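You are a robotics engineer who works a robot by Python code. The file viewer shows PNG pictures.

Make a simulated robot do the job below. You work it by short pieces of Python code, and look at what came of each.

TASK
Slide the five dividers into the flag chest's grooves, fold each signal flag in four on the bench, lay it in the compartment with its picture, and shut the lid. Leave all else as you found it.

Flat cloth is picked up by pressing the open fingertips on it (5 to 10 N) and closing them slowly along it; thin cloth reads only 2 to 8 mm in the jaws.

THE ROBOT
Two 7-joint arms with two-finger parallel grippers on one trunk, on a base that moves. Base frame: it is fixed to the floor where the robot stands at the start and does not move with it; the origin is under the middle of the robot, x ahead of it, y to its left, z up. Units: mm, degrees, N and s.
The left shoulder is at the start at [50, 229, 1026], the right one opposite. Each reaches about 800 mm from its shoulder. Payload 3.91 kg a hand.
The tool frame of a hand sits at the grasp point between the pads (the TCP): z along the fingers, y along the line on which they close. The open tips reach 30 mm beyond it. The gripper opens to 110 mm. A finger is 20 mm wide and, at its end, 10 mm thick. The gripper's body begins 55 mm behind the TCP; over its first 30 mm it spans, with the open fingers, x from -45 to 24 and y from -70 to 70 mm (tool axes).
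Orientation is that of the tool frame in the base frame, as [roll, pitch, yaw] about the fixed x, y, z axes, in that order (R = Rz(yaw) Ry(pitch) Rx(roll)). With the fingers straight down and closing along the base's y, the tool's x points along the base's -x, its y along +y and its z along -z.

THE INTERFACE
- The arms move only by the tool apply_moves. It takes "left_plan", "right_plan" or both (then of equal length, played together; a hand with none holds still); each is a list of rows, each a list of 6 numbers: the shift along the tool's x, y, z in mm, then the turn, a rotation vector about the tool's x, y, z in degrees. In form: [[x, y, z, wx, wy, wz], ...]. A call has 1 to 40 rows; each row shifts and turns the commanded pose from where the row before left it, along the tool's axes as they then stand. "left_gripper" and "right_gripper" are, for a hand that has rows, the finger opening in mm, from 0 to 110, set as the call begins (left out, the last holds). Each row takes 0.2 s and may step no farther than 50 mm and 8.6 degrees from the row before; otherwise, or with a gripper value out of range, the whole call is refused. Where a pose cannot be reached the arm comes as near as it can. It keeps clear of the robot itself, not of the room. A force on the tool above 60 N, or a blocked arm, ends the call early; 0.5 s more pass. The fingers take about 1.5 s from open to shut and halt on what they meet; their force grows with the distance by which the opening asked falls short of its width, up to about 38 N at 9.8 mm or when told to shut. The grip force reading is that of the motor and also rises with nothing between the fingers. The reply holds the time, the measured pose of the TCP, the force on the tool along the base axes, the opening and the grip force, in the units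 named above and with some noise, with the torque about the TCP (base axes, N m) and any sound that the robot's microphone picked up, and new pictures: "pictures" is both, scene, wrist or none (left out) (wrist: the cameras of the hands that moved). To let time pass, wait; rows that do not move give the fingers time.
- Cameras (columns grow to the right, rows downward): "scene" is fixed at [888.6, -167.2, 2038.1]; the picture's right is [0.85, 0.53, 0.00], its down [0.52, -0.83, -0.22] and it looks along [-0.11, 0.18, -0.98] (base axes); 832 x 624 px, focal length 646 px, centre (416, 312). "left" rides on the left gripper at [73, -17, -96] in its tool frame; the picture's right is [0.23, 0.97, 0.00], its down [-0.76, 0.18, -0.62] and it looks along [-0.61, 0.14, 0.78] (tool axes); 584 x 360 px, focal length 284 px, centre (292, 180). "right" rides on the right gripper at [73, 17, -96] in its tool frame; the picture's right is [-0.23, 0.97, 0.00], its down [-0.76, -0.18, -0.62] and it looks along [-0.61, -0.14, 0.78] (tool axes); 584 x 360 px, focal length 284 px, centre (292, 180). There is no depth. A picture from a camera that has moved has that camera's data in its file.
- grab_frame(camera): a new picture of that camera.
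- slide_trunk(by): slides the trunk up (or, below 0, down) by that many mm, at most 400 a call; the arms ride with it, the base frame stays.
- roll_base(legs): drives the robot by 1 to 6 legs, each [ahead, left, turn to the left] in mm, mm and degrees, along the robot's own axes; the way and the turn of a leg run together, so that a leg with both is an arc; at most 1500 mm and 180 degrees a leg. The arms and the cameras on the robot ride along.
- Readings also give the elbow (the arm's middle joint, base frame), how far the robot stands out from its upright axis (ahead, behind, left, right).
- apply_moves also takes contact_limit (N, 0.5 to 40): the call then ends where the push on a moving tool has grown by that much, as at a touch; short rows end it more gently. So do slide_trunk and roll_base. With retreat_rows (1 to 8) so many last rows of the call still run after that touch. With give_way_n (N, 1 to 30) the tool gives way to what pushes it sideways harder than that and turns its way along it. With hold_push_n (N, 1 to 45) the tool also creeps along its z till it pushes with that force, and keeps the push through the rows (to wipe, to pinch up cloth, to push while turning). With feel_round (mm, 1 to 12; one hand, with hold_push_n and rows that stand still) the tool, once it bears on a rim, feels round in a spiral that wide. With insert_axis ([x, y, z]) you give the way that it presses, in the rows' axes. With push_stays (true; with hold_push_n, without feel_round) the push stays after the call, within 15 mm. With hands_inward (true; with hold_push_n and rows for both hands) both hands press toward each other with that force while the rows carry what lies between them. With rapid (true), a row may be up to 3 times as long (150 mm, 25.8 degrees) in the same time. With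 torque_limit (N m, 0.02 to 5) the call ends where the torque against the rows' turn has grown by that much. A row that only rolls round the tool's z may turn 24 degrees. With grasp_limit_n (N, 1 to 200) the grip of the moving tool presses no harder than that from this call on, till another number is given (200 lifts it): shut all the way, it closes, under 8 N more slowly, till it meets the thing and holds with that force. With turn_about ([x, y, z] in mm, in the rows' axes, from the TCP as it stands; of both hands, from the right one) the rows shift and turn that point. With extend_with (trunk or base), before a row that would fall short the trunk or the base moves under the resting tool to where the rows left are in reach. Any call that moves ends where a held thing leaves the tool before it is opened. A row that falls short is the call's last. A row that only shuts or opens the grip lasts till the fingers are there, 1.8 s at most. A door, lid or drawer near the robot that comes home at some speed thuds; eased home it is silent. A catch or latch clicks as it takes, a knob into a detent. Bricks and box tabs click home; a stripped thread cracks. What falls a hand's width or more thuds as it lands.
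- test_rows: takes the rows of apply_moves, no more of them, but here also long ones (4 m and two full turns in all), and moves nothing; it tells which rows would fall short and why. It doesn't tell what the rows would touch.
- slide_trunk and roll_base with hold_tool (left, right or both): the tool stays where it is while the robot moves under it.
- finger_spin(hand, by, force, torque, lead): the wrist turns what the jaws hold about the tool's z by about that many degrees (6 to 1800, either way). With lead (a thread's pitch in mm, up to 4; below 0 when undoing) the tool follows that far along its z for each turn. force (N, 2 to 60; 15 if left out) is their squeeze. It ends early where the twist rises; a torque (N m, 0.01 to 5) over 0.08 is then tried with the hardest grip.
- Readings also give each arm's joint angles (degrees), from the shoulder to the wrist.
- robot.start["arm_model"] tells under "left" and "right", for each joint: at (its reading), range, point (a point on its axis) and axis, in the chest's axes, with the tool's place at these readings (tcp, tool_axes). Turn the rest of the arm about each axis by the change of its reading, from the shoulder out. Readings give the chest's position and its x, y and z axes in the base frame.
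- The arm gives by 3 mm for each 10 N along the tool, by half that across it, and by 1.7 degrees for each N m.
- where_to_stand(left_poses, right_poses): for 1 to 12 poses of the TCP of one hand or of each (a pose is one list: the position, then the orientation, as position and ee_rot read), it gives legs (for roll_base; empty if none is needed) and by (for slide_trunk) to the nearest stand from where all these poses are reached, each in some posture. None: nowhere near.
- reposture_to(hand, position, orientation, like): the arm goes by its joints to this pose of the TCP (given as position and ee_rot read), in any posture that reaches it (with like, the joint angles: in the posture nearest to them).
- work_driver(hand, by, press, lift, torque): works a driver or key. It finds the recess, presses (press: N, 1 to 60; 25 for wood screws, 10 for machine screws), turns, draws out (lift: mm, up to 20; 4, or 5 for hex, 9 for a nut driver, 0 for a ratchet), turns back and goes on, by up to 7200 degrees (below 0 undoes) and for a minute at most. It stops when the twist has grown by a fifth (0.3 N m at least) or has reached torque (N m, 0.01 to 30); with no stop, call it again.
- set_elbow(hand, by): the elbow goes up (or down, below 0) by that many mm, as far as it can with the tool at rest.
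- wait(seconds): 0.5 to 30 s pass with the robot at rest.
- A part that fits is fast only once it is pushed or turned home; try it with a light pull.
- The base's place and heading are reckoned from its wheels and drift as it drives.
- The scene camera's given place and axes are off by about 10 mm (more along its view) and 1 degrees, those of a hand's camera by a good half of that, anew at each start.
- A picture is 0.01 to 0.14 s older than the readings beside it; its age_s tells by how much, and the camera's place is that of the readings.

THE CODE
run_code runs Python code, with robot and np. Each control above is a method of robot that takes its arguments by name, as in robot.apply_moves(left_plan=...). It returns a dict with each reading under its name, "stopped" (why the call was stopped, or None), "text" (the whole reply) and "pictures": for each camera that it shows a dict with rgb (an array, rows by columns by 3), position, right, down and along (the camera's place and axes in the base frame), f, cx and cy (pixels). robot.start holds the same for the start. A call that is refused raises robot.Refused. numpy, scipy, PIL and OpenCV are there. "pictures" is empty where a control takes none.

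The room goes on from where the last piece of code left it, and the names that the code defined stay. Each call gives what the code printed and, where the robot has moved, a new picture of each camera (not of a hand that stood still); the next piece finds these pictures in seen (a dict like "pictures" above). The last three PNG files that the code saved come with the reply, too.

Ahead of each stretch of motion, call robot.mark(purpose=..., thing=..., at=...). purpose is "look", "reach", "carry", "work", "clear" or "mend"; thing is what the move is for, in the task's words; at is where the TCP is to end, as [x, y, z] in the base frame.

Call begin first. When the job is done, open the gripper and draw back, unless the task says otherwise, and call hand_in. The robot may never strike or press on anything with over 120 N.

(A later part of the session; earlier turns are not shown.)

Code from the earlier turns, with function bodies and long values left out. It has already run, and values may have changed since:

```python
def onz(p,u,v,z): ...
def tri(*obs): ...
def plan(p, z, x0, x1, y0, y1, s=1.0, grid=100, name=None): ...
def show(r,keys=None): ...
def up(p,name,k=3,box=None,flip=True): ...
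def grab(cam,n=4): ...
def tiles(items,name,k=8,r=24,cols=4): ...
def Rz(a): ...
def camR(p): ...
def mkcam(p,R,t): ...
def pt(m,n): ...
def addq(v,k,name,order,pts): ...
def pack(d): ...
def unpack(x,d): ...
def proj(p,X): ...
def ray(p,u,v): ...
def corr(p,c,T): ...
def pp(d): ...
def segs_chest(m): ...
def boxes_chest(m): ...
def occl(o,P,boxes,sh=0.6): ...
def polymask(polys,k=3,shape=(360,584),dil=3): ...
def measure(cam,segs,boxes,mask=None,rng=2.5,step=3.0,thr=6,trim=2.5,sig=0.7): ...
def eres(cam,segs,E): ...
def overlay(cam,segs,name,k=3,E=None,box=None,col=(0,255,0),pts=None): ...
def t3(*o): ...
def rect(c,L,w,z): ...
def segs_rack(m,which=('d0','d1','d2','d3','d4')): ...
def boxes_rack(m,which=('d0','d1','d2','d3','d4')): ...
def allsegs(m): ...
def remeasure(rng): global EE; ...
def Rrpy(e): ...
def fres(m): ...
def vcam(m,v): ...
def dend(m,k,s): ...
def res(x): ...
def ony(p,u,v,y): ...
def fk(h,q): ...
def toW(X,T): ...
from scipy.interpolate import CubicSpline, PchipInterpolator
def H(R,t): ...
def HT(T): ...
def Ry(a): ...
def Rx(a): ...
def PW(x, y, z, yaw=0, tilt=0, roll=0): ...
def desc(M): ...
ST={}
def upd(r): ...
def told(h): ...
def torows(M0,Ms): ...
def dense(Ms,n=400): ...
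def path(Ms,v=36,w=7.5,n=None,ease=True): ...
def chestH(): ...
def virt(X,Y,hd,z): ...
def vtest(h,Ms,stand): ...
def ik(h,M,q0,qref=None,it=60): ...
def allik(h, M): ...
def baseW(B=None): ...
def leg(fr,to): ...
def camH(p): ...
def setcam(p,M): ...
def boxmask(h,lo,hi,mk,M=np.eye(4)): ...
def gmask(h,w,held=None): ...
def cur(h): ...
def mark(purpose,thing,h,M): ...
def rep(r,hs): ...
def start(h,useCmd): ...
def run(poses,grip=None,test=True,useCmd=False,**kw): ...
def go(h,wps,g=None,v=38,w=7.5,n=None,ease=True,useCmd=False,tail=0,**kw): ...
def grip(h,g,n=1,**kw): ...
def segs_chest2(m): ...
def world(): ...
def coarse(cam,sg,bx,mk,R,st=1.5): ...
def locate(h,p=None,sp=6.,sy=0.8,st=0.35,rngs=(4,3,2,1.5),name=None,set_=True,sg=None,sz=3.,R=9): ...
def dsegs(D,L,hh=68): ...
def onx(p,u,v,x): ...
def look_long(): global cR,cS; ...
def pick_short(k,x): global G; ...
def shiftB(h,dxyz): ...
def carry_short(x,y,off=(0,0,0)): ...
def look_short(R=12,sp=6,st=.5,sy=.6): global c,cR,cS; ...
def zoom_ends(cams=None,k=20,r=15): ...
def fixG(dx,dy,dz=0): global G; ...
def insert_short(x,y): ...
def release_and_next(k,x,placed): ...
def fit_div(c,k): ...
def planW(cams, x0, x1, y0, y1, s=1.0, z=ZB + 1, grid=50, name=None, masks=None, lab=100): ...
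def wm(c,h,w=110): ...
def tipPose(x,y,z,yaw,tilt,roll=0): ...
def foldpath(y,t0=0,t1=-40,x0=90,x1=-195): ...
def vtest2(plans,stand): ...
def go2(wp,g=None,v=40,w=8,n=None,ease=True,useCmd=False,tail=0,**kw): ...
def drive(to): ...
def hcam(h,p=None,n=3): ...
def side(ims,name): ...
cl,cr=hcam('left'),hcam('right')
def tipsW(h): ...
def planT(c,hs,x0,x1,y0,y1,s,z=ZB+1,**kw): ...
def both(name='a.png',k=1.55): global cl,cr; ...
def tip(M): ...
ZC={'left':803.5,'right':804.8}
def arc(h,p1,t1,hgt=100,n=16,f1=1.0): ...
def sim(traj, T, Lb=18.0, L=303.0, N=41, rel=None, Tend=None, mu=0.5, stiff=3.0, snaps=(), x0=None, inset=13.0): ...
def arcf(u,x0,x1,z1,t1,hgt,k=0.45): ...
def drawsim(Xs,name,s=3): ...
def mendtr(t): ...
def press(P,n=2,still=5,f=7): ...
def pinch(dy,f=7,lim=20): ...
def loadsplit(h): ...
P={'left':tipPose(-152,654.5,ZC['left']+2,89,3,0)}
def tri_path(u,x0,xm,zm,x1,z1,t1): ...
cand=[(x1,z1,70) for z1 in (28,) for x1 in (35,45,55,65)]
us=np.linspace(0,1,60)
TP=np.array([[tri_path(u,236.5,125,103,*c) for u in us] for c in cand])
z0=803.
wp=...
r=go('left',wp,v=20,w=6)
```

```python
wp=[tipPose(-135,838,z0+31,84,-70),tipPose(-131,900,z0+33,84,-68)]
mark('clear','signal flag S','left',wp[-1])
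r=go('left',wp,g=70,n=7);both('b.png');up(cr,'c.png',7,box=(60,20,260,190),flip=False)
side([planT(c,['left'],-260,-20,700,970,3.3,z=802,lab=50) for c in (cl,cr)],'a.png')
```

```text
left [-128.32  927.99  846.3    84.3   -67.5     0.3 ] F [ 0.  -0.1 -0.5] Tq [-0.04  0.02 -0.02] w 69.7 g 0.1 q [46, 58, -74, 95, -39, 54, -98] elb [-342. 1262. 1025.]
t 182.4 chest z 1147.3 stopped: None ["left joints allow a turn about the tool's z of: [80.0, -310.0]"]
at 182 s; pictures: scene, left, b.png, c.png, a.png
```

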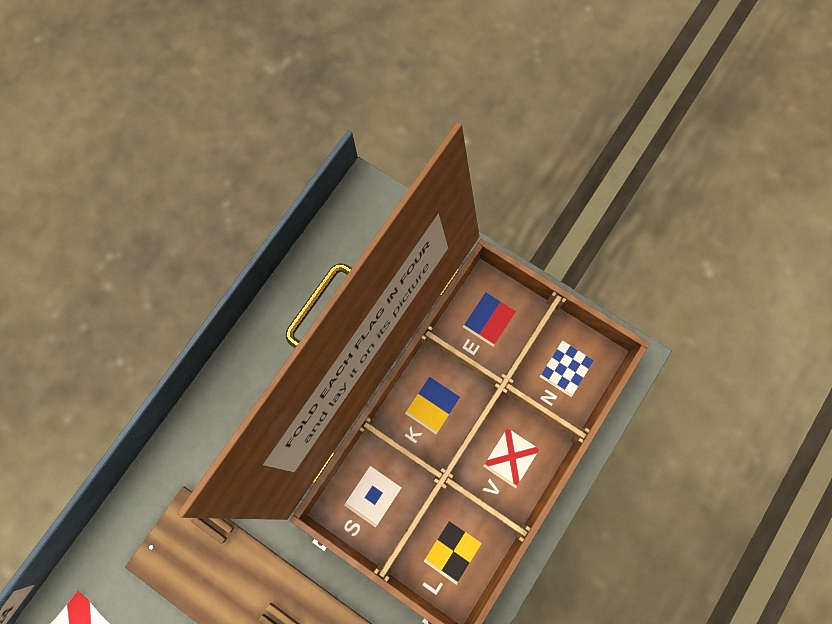

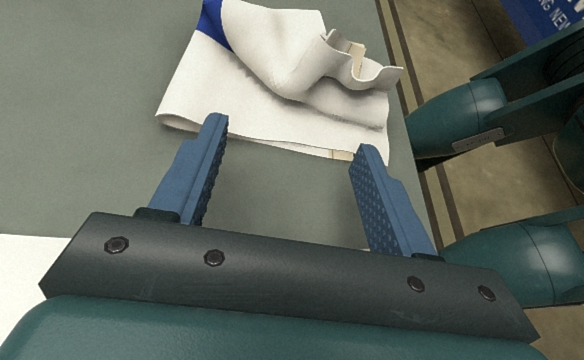

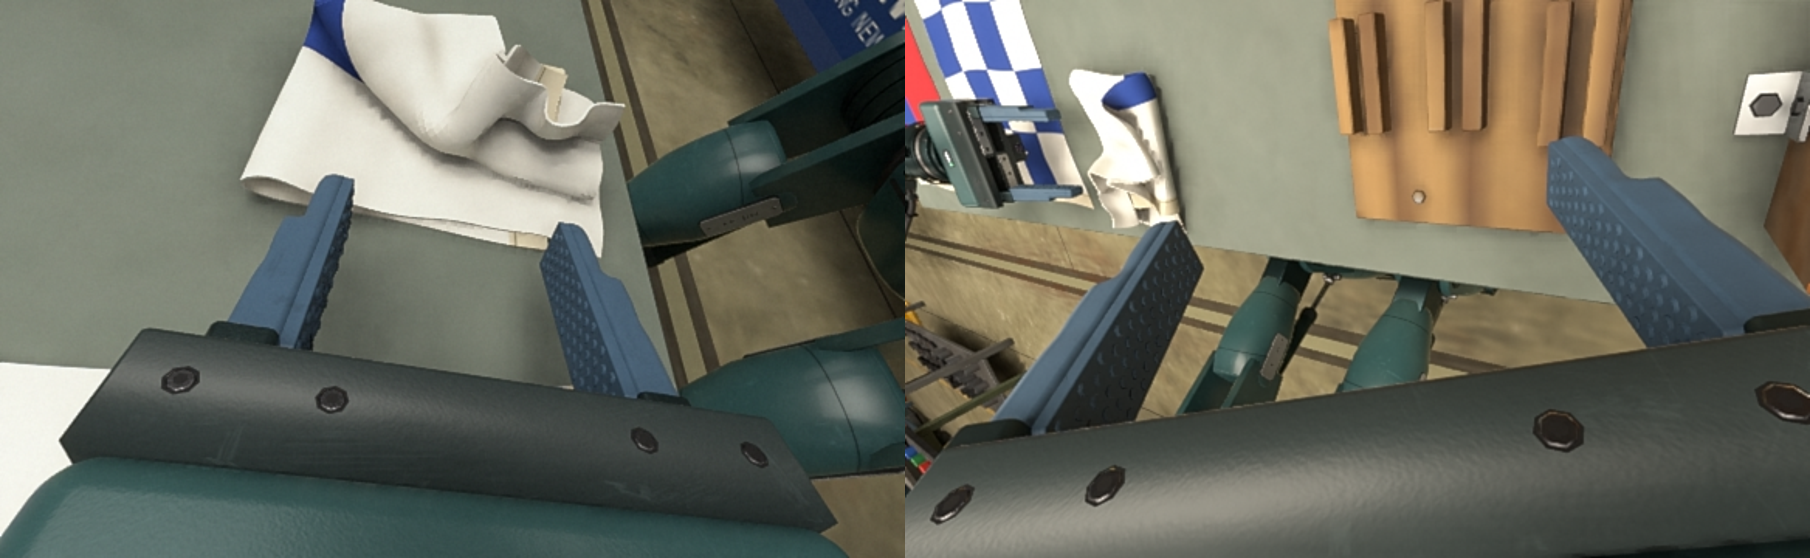

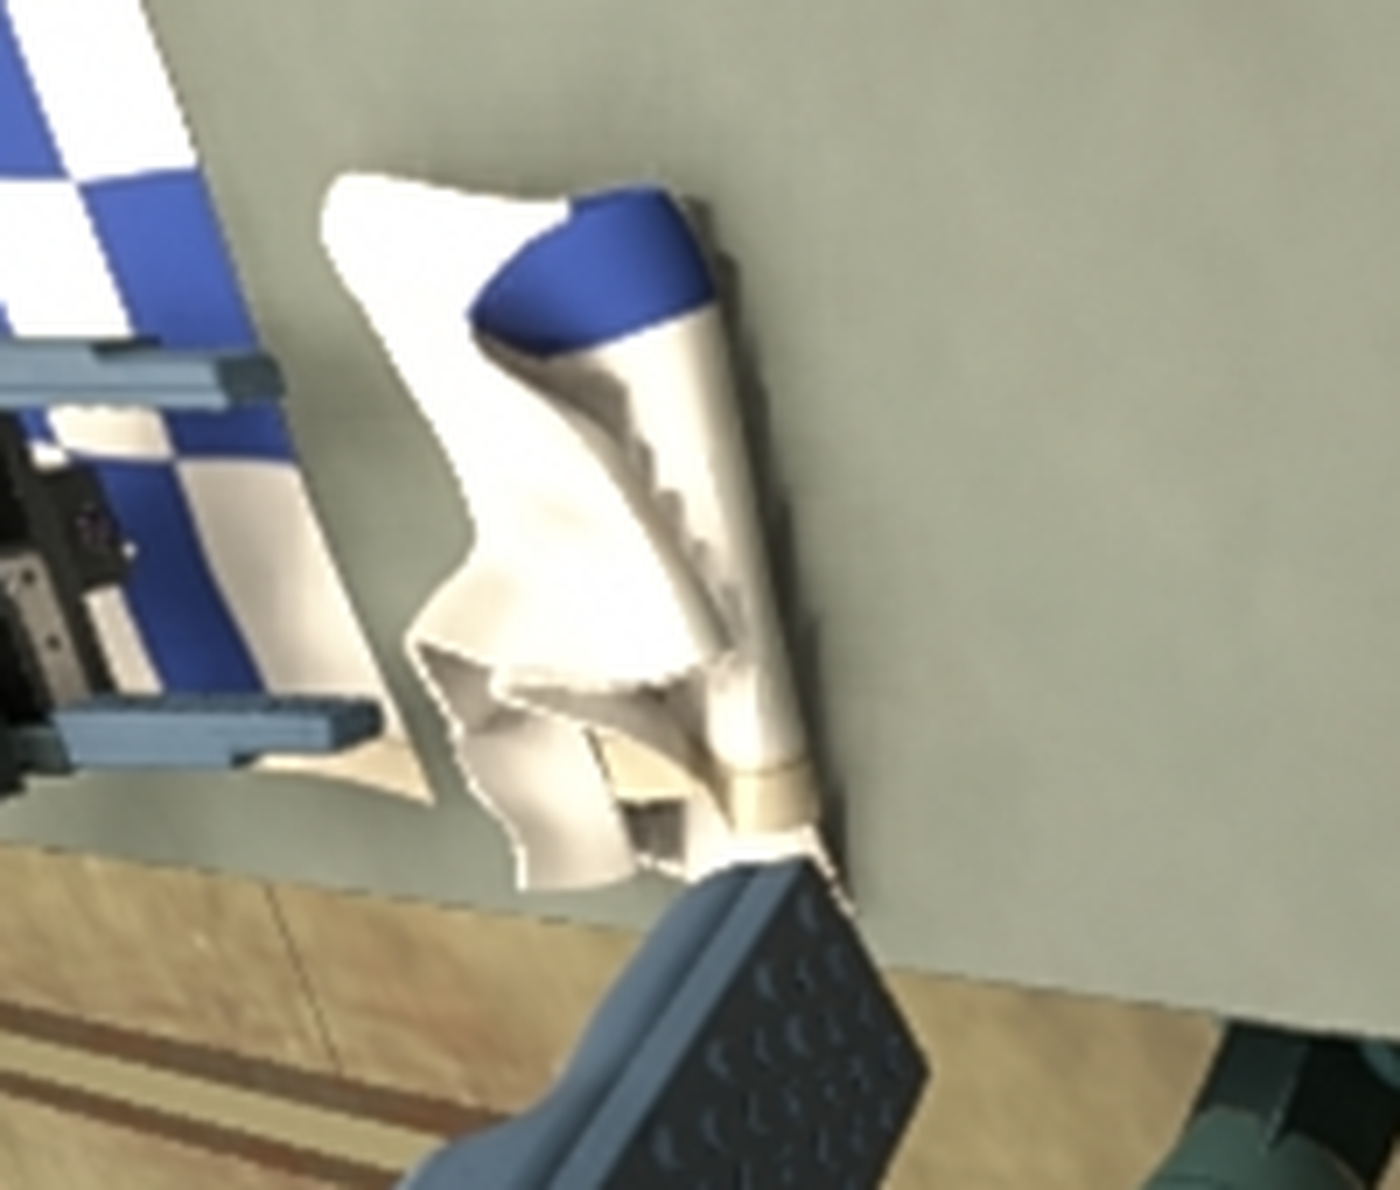

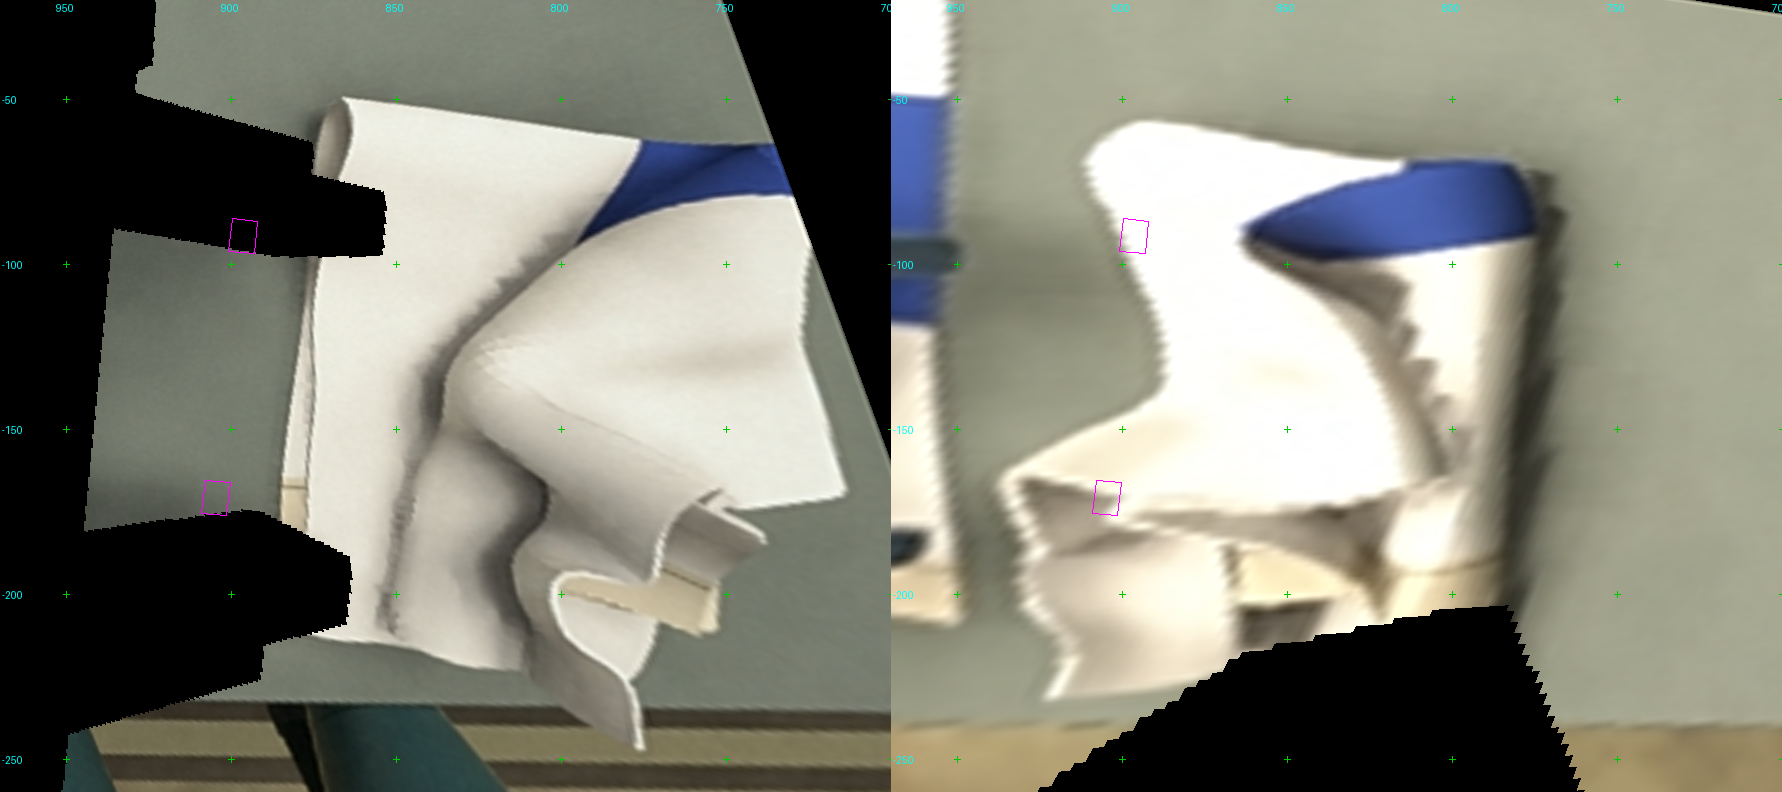

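```python
import inspect
both('now.png')
print(desc(cur('left')),desc(cur('right')))
```

```text
[-128.32  927.99  846.3    84.3   -67.5     0.3 ] [-135.16  440.69 1009.7   179.8   -15.    -27.8 ]
at 182 s; pictures: now.png
```

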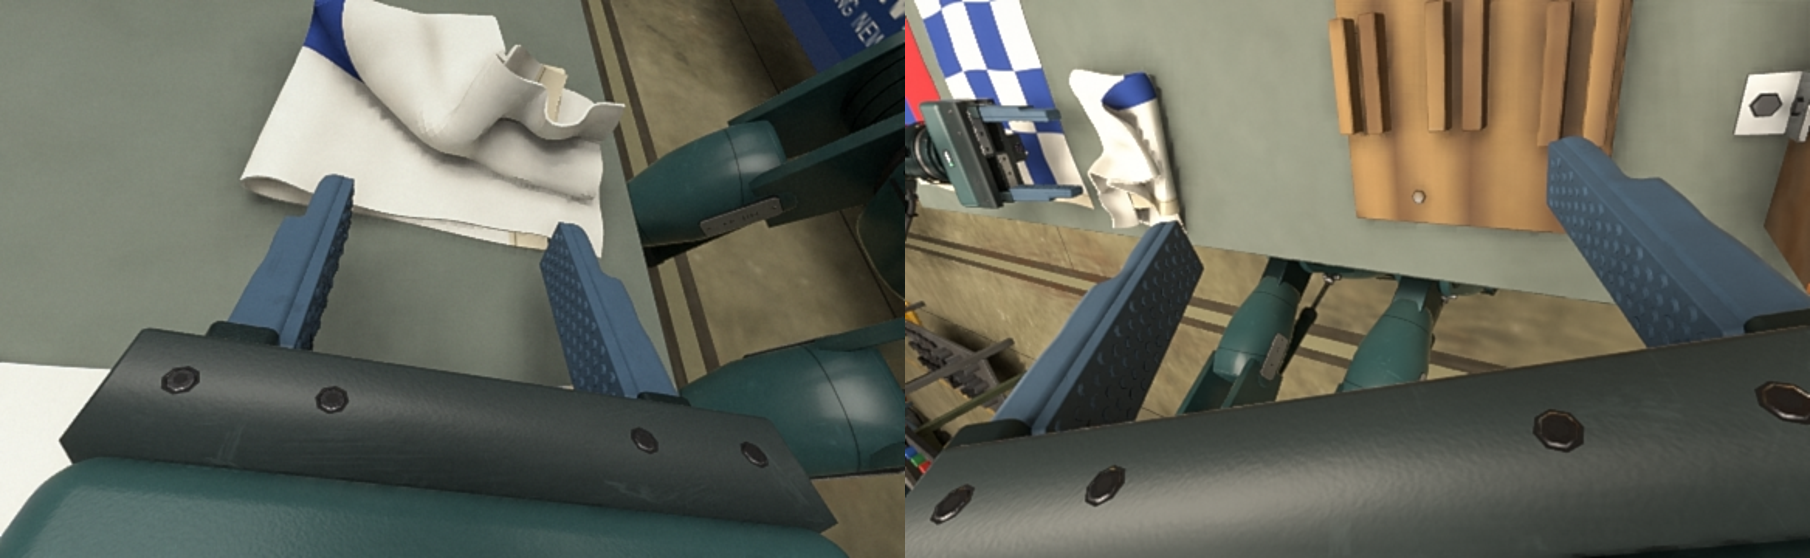

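```python
cl,cr=hcam('left',n=8),hcam('right',n=8)
up(cl,'a.png',5,(140,0,420,180),flip=False)
up(cr,'b.png',8,(80,30,200,160),flip=False)
print(cl['position'],cr['position'])
```

```text
[-100.66  989.07  957.75] [ -90.92  387.13 1095.09]
at 182 s; pictures: a.png, b.png
```

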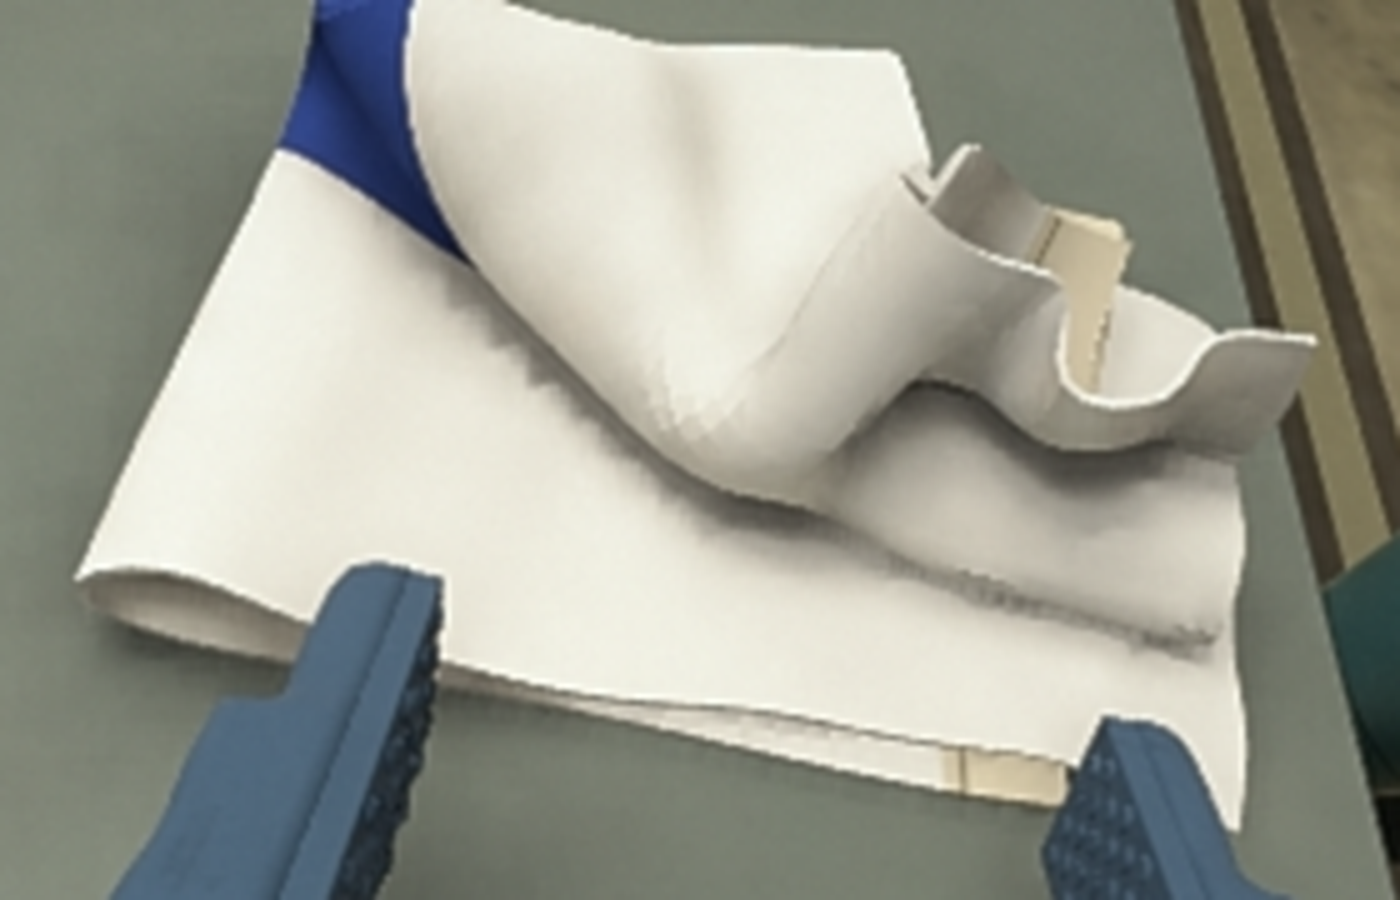

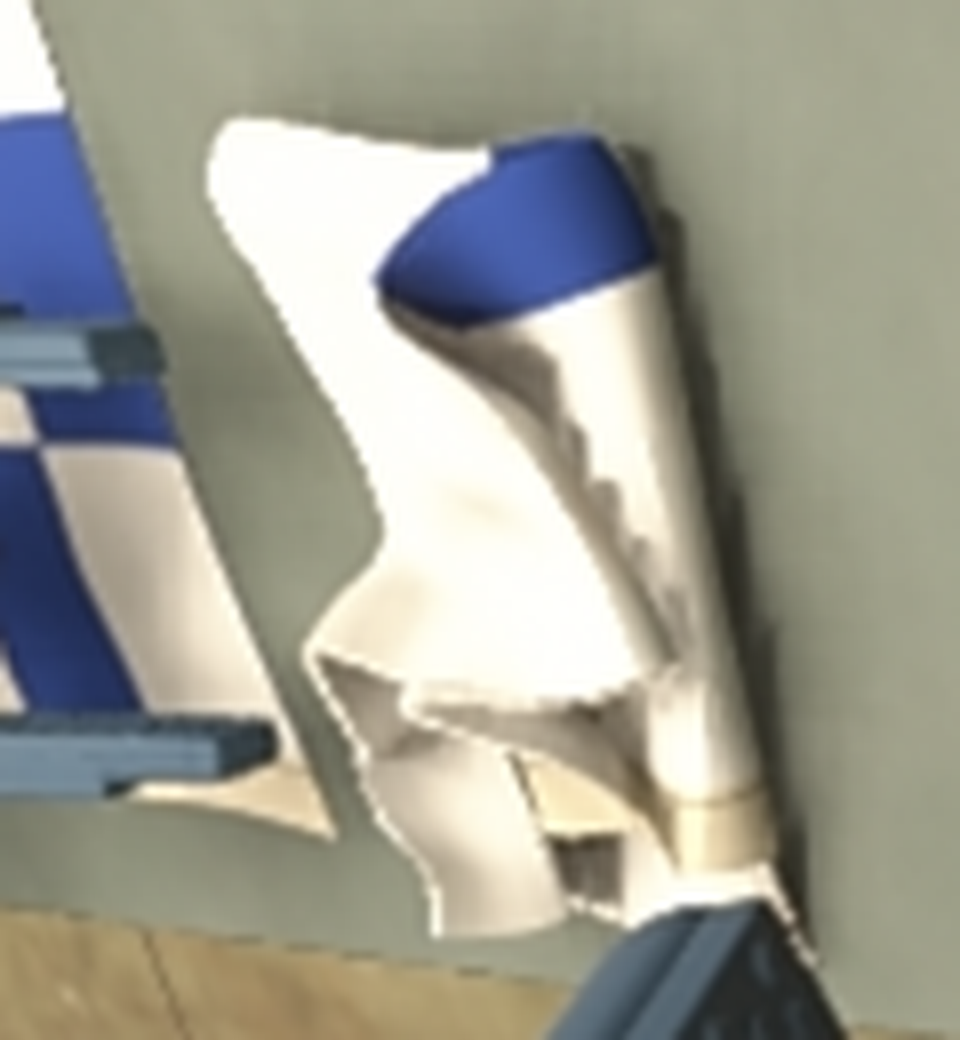

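```python
L=lambda u,v:(u/5+140,v/5);R_=lambda u,v:(u/8+80,v/8+30)
for nm,a,b in [('flyCorner',(1310,340),(437,937)),('hoist',(1130,240),(548,835)),('tube',(895,50),(655,665)),('pleat',(903,177),(420,680)),('pleat2',(1055,275),(308,655)),('inner',(970,150),(405,705)),('farleft',(78,578),(225,125)),('blue',(280,150),(490,150))]:
    try: print(nm,tri([(cl,L(*a)),(cr,R_(*b))]))
    except Exception as e: print(nm,e)
```

```text
flyCorner not enough values to unpack (expected 3, got 2)
hoist not enough values to unpack (expected 3, got 2)
tube not enough values to unpack (expected 3, got 2)
pleat not enough values to unpack (expected 3, got 2)
pleat2 not enough values to unpack (expected 3, got 2)
inner not enough values to unpack (expected 3, got 2)
farleft not enough values to unpack (expected 3, got 2)
blue not enough values to unpack (expected 3, got 2)
at 182 s; pictures: none, as the robot has not moved
```

```python
for nm,a,b in [('flyCorner',(1310,340),(437,937)),('hoist',(1130,240),(548,835)),('tube',(895,50),(655,665)),('pleat',(903,177),(420,680)),('pleat2',(1055,275),(308,655)),('pleat3',(903,177),(308,655)),('inner',(970,150),(405,705)),('farleft',(78,578),(225,125)),('blue',(280,150),(490,150))]:
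    print(nm,tri((cl,*L(*a)),(cr,*R_(*b))))
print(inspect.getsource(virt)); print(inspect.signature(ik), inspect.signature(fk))
for h in ('left','right'):
    m=robot.start['arm_model'][h];print(h,m)
```

```text
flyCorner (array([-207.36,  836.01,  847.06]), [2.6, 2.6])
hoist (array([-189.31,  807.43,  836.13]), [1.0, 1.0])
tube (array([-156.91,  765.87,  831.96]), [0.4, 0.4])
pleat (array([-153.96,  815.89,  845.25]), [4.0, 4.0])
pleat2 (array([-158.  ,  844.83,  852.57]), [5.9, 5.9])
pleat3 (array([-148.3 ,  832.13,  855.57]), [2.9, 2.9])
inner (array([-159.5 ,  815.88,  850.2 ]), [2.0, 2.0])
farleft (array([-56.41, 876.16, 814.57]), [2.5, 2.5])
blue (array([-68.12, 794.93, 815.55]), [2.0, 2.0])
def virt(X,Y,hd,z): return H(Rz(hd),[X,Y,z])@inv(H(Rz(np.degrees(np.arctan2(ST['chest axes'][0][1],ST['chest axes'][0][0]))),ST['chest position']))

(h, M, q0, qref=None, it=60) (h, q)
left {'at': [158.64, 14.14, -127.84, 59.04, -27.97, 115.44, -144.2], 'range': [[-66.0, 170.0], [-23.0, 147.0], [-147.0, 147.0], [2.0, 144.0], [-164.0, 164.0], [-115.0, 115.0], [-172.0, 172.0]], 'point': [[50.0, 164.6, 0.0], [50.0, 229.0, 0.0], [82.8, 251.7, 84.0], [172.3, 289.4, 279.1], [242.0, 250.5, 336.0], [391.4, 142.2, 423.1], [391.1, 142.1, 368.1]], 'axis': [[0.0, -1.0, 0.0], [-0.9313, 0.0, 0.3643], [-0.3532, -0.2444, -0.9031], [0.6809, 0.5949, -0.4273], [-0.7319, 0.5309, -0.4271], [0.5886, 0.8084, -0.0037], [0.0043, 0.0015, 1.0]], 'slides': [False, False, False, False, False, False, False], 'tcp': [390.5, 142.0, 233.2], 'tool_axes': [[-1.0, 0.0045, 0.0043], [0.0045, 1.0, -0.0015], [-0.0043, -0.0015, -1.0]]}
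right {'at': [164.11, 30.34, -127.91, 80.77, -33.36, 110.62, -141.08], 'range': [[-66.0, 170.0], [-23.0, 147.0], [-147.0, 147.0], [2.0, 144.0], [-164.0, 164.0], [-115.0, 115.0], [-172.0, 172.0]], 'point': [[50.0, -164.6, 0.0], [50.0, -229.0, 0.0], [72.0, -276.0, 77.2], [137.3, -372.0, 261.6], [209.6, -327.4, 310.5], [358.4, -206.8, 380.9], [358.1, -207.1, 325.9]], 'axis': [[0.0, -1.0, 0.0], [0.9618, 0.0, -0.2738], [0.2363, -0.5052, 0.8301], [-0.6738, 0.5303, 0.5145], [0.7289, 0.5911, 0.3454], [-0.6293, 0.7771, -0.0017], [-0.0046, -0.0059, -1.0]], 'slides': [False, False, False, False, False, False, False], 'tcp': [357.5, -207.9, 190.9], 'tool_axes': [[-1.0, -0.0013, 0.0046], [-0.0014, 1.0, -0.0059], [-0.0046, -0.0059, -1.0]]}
at 182 s; pictures: none, as the robot has not moved
```

```python
print(baseW(),ST['chest position'],ST['left_joint angles'],ST['right_joint angles'])
def T2(pl,pr,viaL=[],viaR=[]):
    n=max(len(viaL),len(viaR))
    a=viaL+[pl];b=viaR+[pr]
    while len(a)<len(b): a=[a[0]]+a
    while len(b)<len(a): b=[b[0]]+b
    t=robot.test_rows(left_plan=torows(cur('left'),a),right_plan=torows(cur('right'),b))
    return t['text']
up80=lambda M,d=80:H(np.eye(3),[0,0,d])@M
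for nm,pl,pr in [
 ('Lfar180/0, Rnear180/-22',tipPose(-75,780,803,180,0),tipPose(-195,780,803,180,-22)),
 ('Rfar180/0, Lnear180/-22',tipPose(-195,780,803,180,-22),tipPose(-75,780,803,180,0)),
 ('Lfar180/8, Rnear0/10',tipPose(-75,780,803,180,8),tipPose(-195,780,803,0,10)),
 ('Rfar180/8, Lnear0/10',tipPose(-195,780,803,0,10),tipPose(-75,780,803,180,8)),
 ('side out 5',tipPose(-50,835,803,270,5),tipPose(-50,730,803,90,5)),
 ('side out 12',tipPose(-50,835,803,270,12),tipPose(-50,730,803,90,12)),
 ('side out 20',tipPose(-50,835,803,270,20),tipPose(-50,730,803,90,20)),
 ('side in 25',tipPose(-50,835,803,90,-25),tipPose(-50,730,803,270,-25)),
 ]:
    vl=[PW(-130,950,950,180,-15)];vr=[PW(-130,620,950,180,-15)]
    print(nm,'::',T2(pl,pr,vl,vr),'\n')
```

```text
[-530.    787.99   -0.1 ] [1394.2, -911.0, 1147.3] [46.5, 57.5, -74.1, 94.7, -39.3, 53.9, -97.7] [117.0, 90.1, -112.3, 114.1, -67.5, 70.4, 17.7]
Lfar180/0, Rnear180/-22 :: every row is in reach 

Rfar180/0, Lnear180/-22 :: every row is in reach 

Lfar180/8, Rnear0/10 :: right hand would fall short: row 2 (row 2: joint 6, 7 at its end (1 is at the shoulder); short by 97.0 mm and 83.0 degrees; another posture of the arm reaches the last pose; with extend_with the robot looks for a place from which the rows are in reach) 

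Rfar180/8, Lnear0/10 :: every row is in reach 

side out 5 :: every row is in reach 

side out 12 :: every row is in reach 

side out 20 :: every row is in reach 

side in 25 :: every row is in reach
at 182 s; pictures: scene
```

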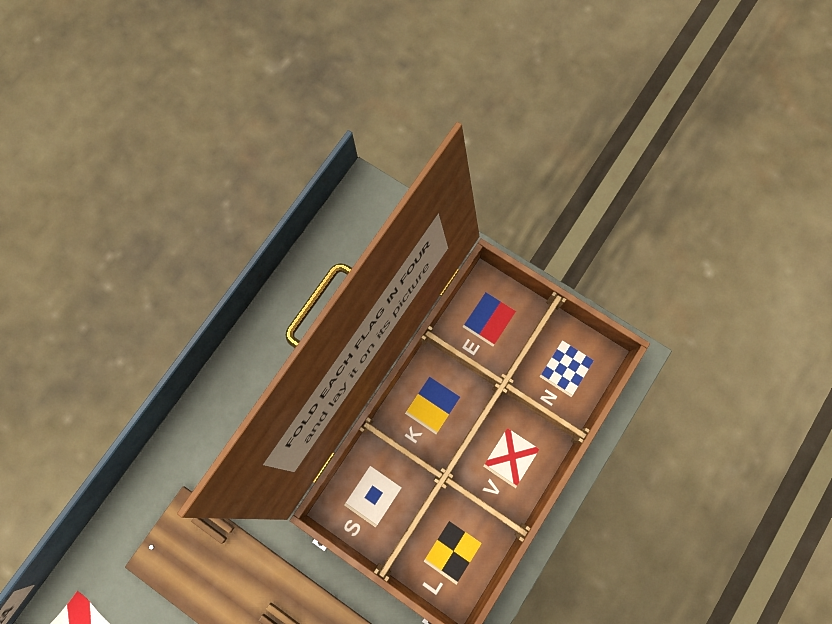

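```python
vl=[PW(-130,950,950,180,-15)];vr=[PW(-130,620,950,180,-15)]
for d in (20,60,80,100):
  for t in (0,8,15):
    print('side',d,t,T2(tipPose(-50,780+d/2,803,270,t),tipPose(-50,780-d/2,803,90,t),vl,vr)[:150])
for d in (80,100,120):
  for t in (-10,-20,-30):
    print('farnear',d,t,T2(tipPose(-75,780,803,180,0),tipPose(-75-d,780,803,180,t),vl,vr)[:150])
```

```text
side 20 0 left hand would fall short: row 2 (row 2: the arm would meet the other arm; short by 43.0 mm and 19.0 degrees; another posture of the arm reaches the 
side 20 8 every row is in reach
side 20 15 every row is in reach
side 60 0 left hand would fall short: row 2 (row 2: the arm would meet the other arm; short by 9.0 mm and 4.0 degrees; another posture of the arm reaches the la
side 60 8 every row is in reach
side 60 15 every row is in reach
side 80 0 every row is in reach
side 80 8 every row is in reach
side 80 15 every row is in reach
side 100 0 every row is in reach
side 100 8 every row is in reach
side 100 15 every row is in reach
farnear 80 -10 left hand would fall short: row 2 (row 2: the arm would meet the other arm; short by 15.0 mm and 1.0 degrees; another posture of the arm reaches the l
farnear 80 -20 every row is in reach
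farnear 80 -30 every row is in reach
farnear 100 -10 every row is in reach
farnear 100 -20 every row is in reach
farnear 100 -30 every row is in reach
farnear 120 -10 every row is in reach
farnear 120 -20 every row is in reach
farnear 120 -30 every row is in reach
at 182 s; pictures: scene
```

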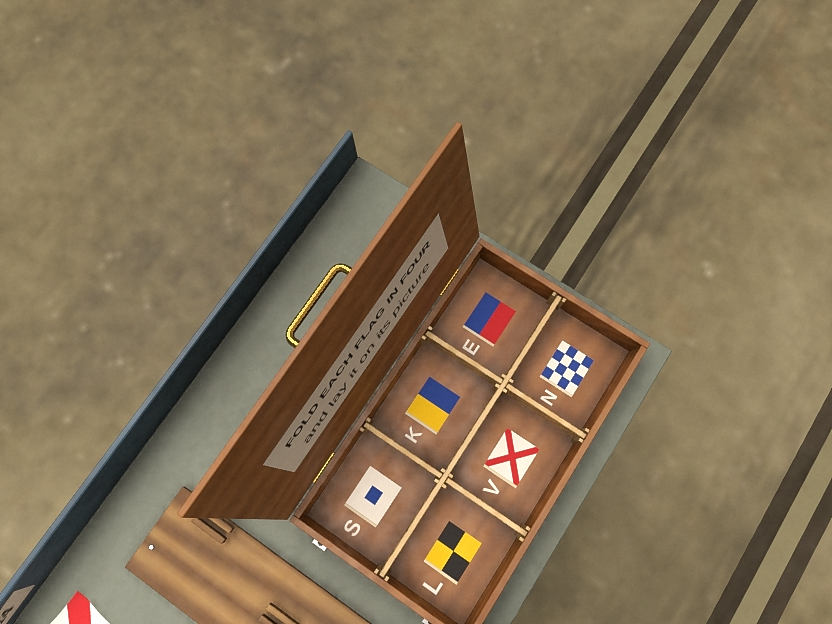

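```python
for uv in [(640,200),(665,300),(700,480),(735,650),(765,790),(772,860),(800,930)]:
    print(uv,onz(cr,*R_(*uv),798).round(0),onz(cr,*R_(*uv),812).round(0))
for uv in [(78,600),(500,690),(950,790),(1060,805),(1235,830),(1240,520),(1210,640),(800,505)]:
    print('L',uv,onz(cl,*L(*uv),800).round(0),onz(cl,*L(*uv),810).round(0))
side([planW([cl],-260,0,700,940,3,z=812,grid=20,lab=40),planW([cr],-260,0,700,940,3,z=812,grid=20,lab=40)],'a.png')
for roll in (0,-15,-25,-35,-45,15,25,35):
    print(roll,T2(tipPose(-180,760,815,0,12,0)@np.eye(4) if False else H(np.eye(3),[-180,760,815])@H(Rx(-roll),[0,0,0])@tipPose(0,0,0,0,12),H(np.eye(3),[-80,760,815])@H(Rx(-roll),[0,0,0])@tipPose(0,0,0,180,8),[PW(-200,900,930,40,-15),tipPose(-180,780,803,0,12)],[PW(-80,620,950,180,0),tipPose(-80,780,803,180,8)])[:170], (Rx(-roll)@[0,0,-1]).round(2))
```

```text
(640, 200) [-80. 781. 798.] [-81. 762. 812.]
(665, 300) [-98. 781. 798.] [-97. 763. 812.]
(700, 480) [-130.  785.  798.] [-128.  766.  812.]
(735, 650) [-162.  788.  798.] [-159.  770.  812.]
(765, 790) [-191.  791.  798.] [-186.  772.  812.]
(772, 860) [-206.  795.  798.] [-201.  776.  812.]
(800, 930) [-221.  792.  798.] [-215.  773.  812.]
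L (78, 600) [-50. 868. 800.] [-53. 876. 810.]
L (500, 690) [-104.  875.  800.] [-103.  882.  810.]
L (950, 790) [-166.  883.  800.] [-162.  890.  810.]
L (1060, 805) [-183.  884.  800.] [-178.  890.  810.]
L (1235, 830) [-210.  885.  800.] [-203.  891.  810.]
L (1240, 520) [-223.  823.  800.] [-216.  833.  810.]
L (1210, 640) [-213.  850.  800.] [-206.  858.  810.]
L (800, 505) [-146.  834.  800.] [-144.  843.  810.]
0 every row is in reach [ 0.  0. -1.]
-15 every row is in reach [ 0.    0.26 -0.97]
-25 every row is in reach [ 0.    0.42 -0.91]
-35 every row is in reach [ 0.    0.57 -0.82]
-45 every row is in reach [ 0.    0.71 -0.71]
15 every row is in reach [ 0.   -0.26 -0.97]
25 every row is in reach [ 0.   -0.42 -0.91]
35 every row is in reach [ 0.   -0.57 -0.82]
at 182 s; pictures: scene, a.png
```

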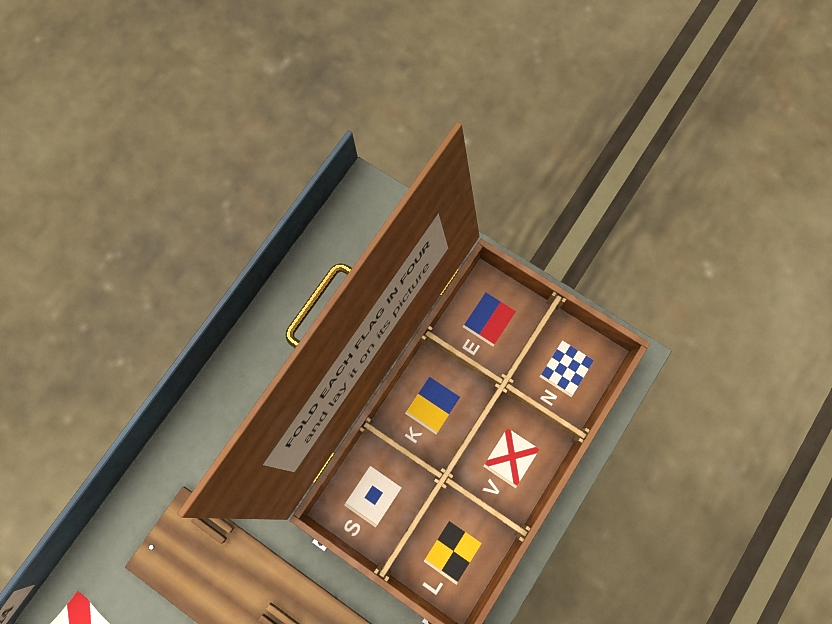

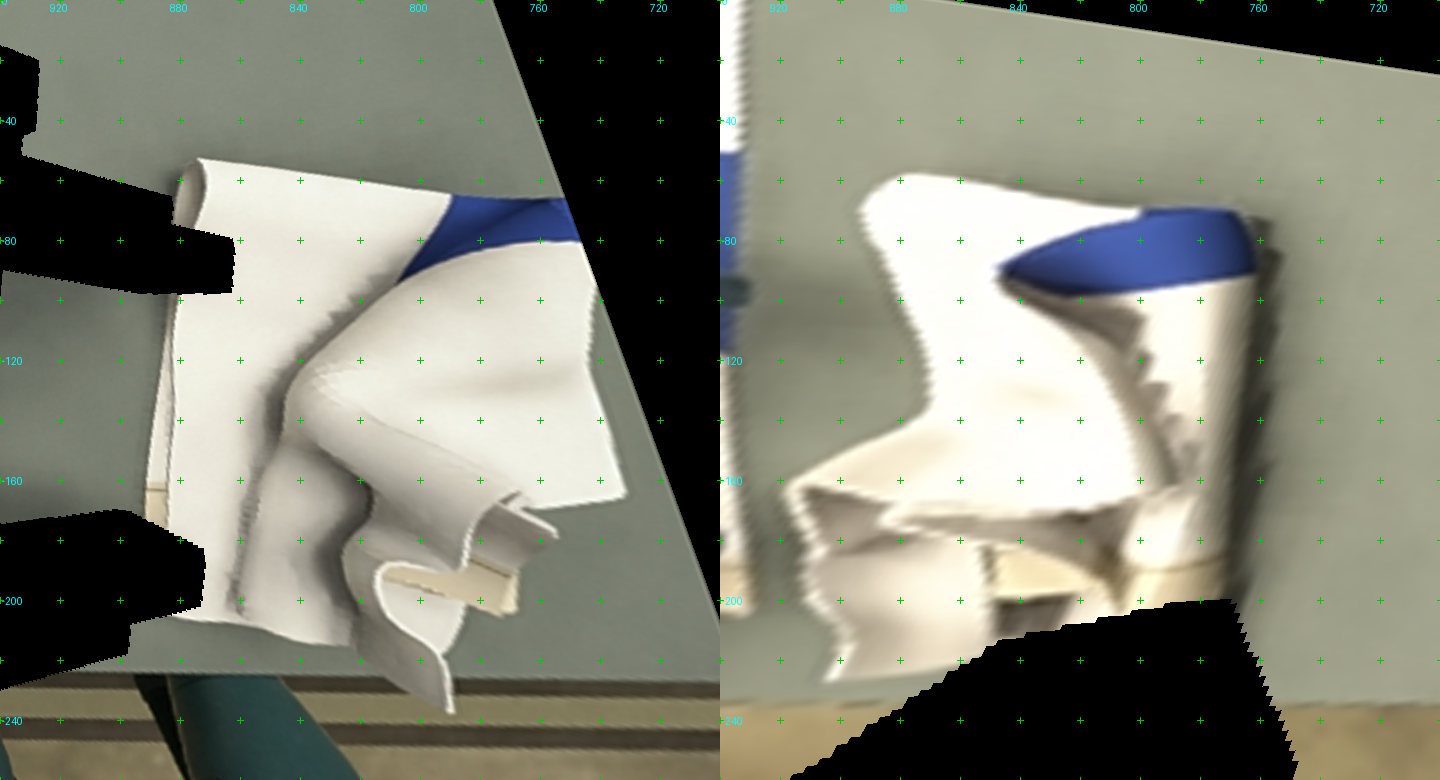

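```python
Rt=tipPose(-203,841,880,180,-5)
mark('mend','signal flag S','right',Rt)
r=go2({'left':[PW(-150,985,885,110,-45),PW(-190,1025,905,180,-8)],'right':[PW(-180,700,960,180,-8,-8),Rt]},g={'left':40,'right':32},v=45,w=8.3)
both('a.png')
```

```text
left [-189.83 1025.51  905.3   179.8    -8.      0.3 ] F [0.3 0.2 0. ] Tq [-0.02  0.04 -0.01] w 41.5 g 0.1 q [71, 69, -82, 136, -109, 85, 67] elb [-354. 1293. 1107.]
right [-205.54  841.38  911.6  -179.9    -5.1    -0.3 ] F [ 0.  -0.1 -0.3] Tq [0.02 0.   0.  ] w 31.6 g 0.1 q [104, 2, -110, 110, -88, 68, 106] elb [-176.  566. 1214.]
t 185.9 chest z 1146.7 stopped: None ["left joints allow a turn about the tool's z of: [240.0, -100.0]", "right joints allow a turn about the tool's z of: [70.0, -270.0]"]
at 186 s; pictures: scene, right, left, a.png
```

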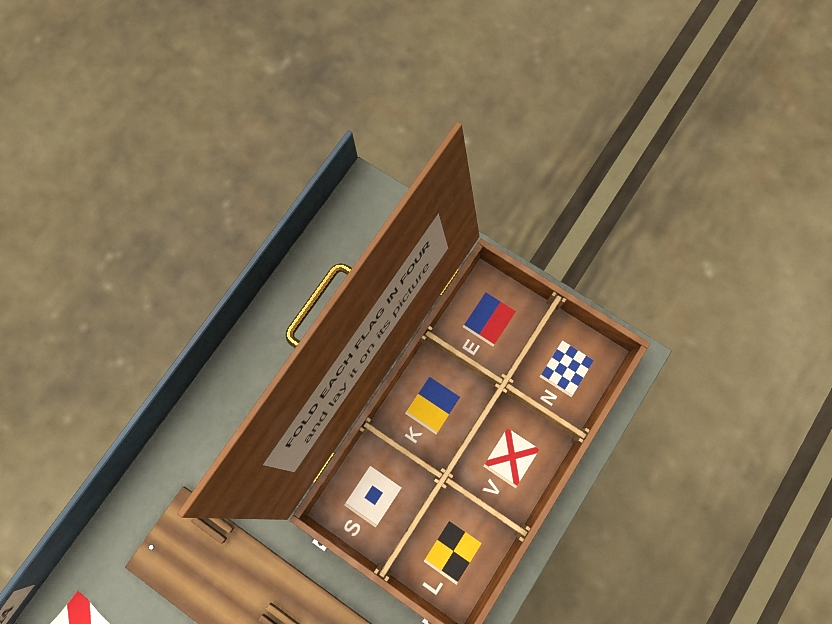

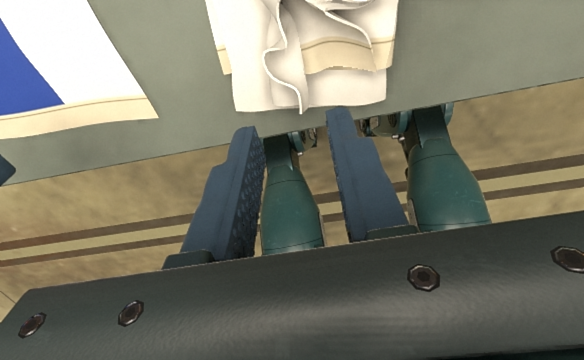

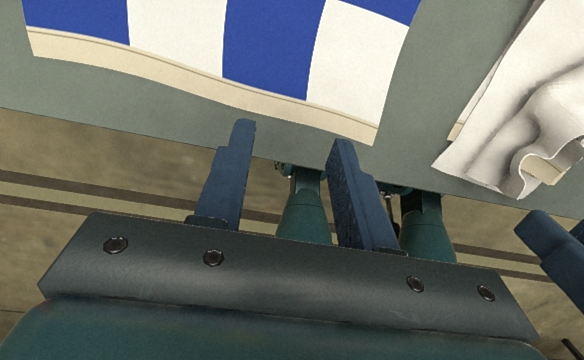

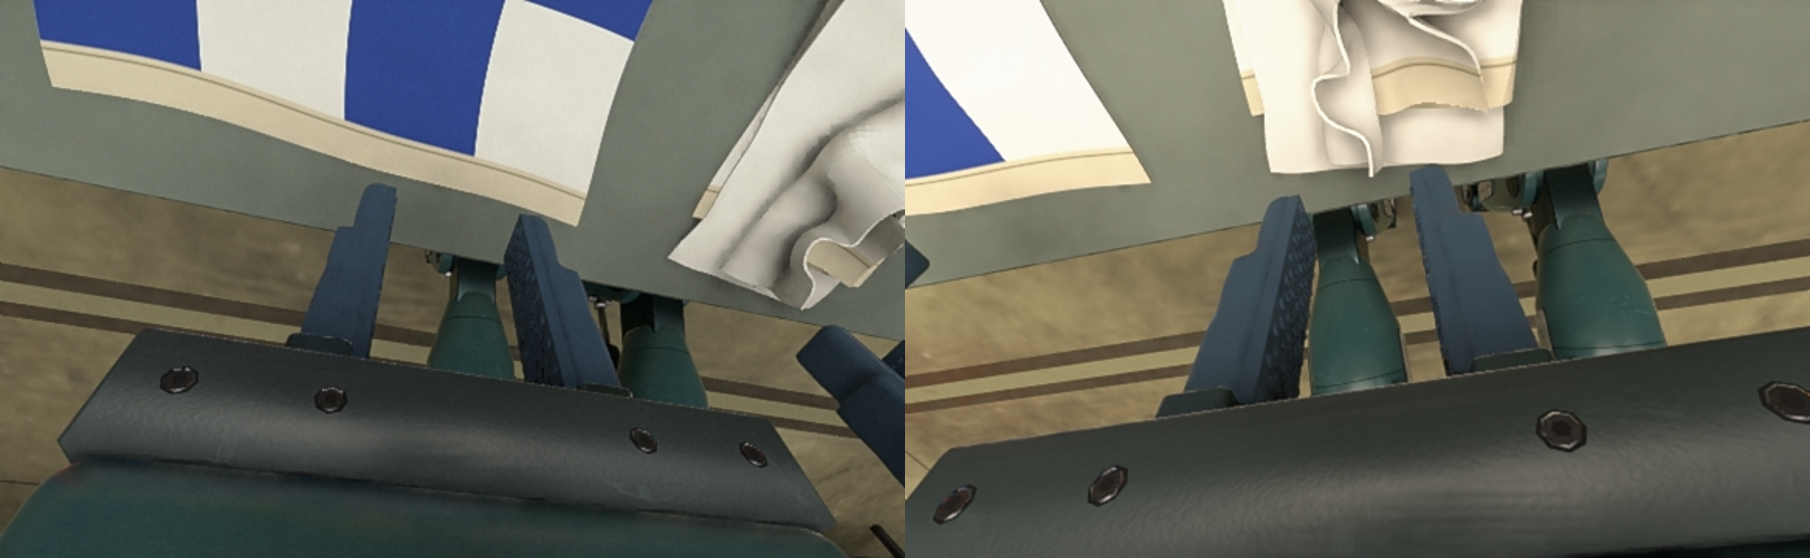

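```python
print(tri((cr,302.5,113),(cl,518,198)),tri((cr,265,55),(cl,521,160)))
for z in (845,850): print(onz(cr,302.5,113,z),onz(cr,282,82,z),onz(cr,265,55,z))
print('left corner',tri((cr,236,110),(cl,431.5,166.5)),onz(cl,431.5,166.5,800))
Rs=[tipPose(-199,842,828,180,-5),tipPose(-198,760,850,180,-5),tipPose(-198,655,830,180,-5),tipPose(-198,655,830,180,-5),tipPose(-120,660,1000,180,-12),tipPose(55,660,1105,180,-22),tipPose(-80,660,960,180,-10),tipPose(-192,660,810,180,-5)]
Ls=[cur('left'),PW(-195,930,905,180,-5),tipPose(-196,853,850,180,0),tipPose(-196,853,803,180,0),tipPose(-120,860,1000,180,-12),tipPose(55,860,1105,180,-22),tipPose(-80,860,960,180,-10),tipPose(-192,860,810,180,-5)]
print(robot.test_rows(left_plan=torows(cur('left'),Ls),right_plan=torows(cur('right'),Rs))['text'])
```

```text
(array([-207.23,  837.65,  842.61]), [0.5, 0.5]) (array([-175.49,  851.94,  838.01]), [3.6, 3.6])
[-205.83  837.44  845.  ] [-186.22  844.95  845.  ] [-170.96  850.39  845.  ]
[-204.03  837.11  850.  ] [-185.04  844.38  850.  ] [-170.25  849.65  850.  ]
left corner (array([-210.94,  888.54,  800.51]), [1.7, 1.7]) [-212.93  887.95  800.  ]
every row is in reach
at 186 s; pictures: scene
```

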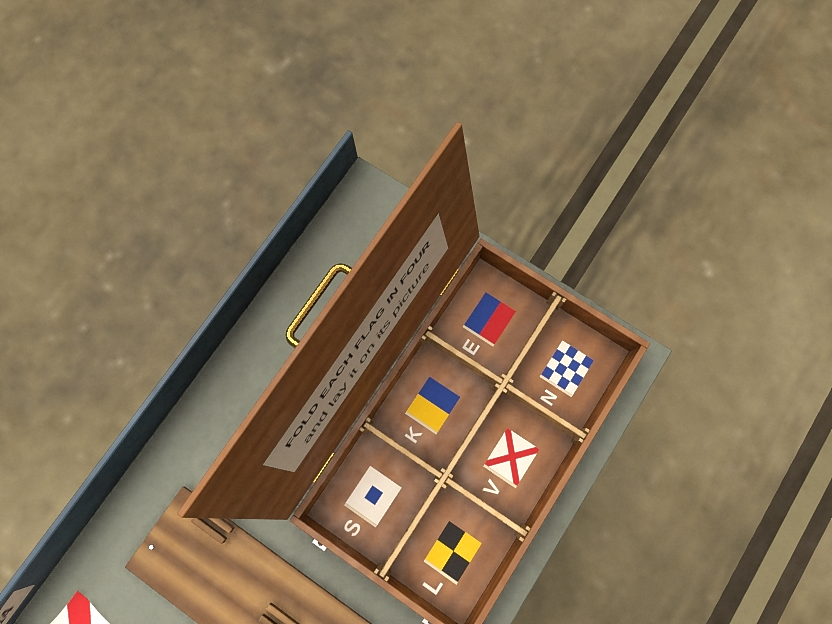

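```python
G=tipPose(-198,841,824,180,-5)
mark('mend','signal flag S','right',G)
go('right',[G],v=25)
r=grip('right',0,1)
E_=tipPose(-198,664,826,180,-5)
mark('mend','signal flag S','right',E_)
r=go2({'right':[tipPose(-198,800,850,180,-5),tipPose(-198,730,850,180,-5),E_],'left':[PW(-192,975,900,180,-6),tipPose(-198,858,850,180,0)]},v=26)
both('a.png')
```

```text
right [-200.63  840.59  853.    180.     -5.1     0.  ] F [-0.1 -0.  -0.3] Tq [ 0.   -0.02  0.  ] w 31.6 g 0.2 q [97, 0, -116, 106, -95, 64, 107] elb [-171.  576. 1178.]
t 187.0 chest z 1146.7 stopped: None ["right joints allow a turn about the tool's z of: [90.0, -270.0]"]
right [-200.52  840.5   854.3   180.     -5.1     0.  ] F [-0.2 -0.2  0.1] Tq [ 0.04 -0.02 -0.01] w 2.0 g 37.6 q [98, 0, -116, 106, -95, 64, 107] elb [-171.  576. 1179.]
t 189.1 chest z 1146.7 stopped: None ["right joints allow a turn about the tool's z of: [90.0, -270.0]"]
right [-201.12  663.64  855.3   180.     -5.     -0.1 ] F [ 0.   0.  -0.1] Tq [ 0.    0.   -0.01] w 2.0 g 19.5 q [105, 32, -128, 129, -105, 59, 98] elb [-214.  408. 1203.]
left [-197.35  856.85  879.6  -179.9    -0.1    -0.4 ] F [0.2 0.1 0.2] Tq [-0.02  0.03  0.  ] w 41.5 g 0.0 q [69, 31, -84, 122, -108, 95, 90] elb [-220. 1155. 1051.]
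t 191.3 chest z 1145.6 stopped: None ["left joints allow a turn about the tool's z of: [260.0, -90.0]", "right joints allow a turn about the tool's z of: [80.0, -270.0]"]
at 191 s; pictures: scene, right, left, a.png
```

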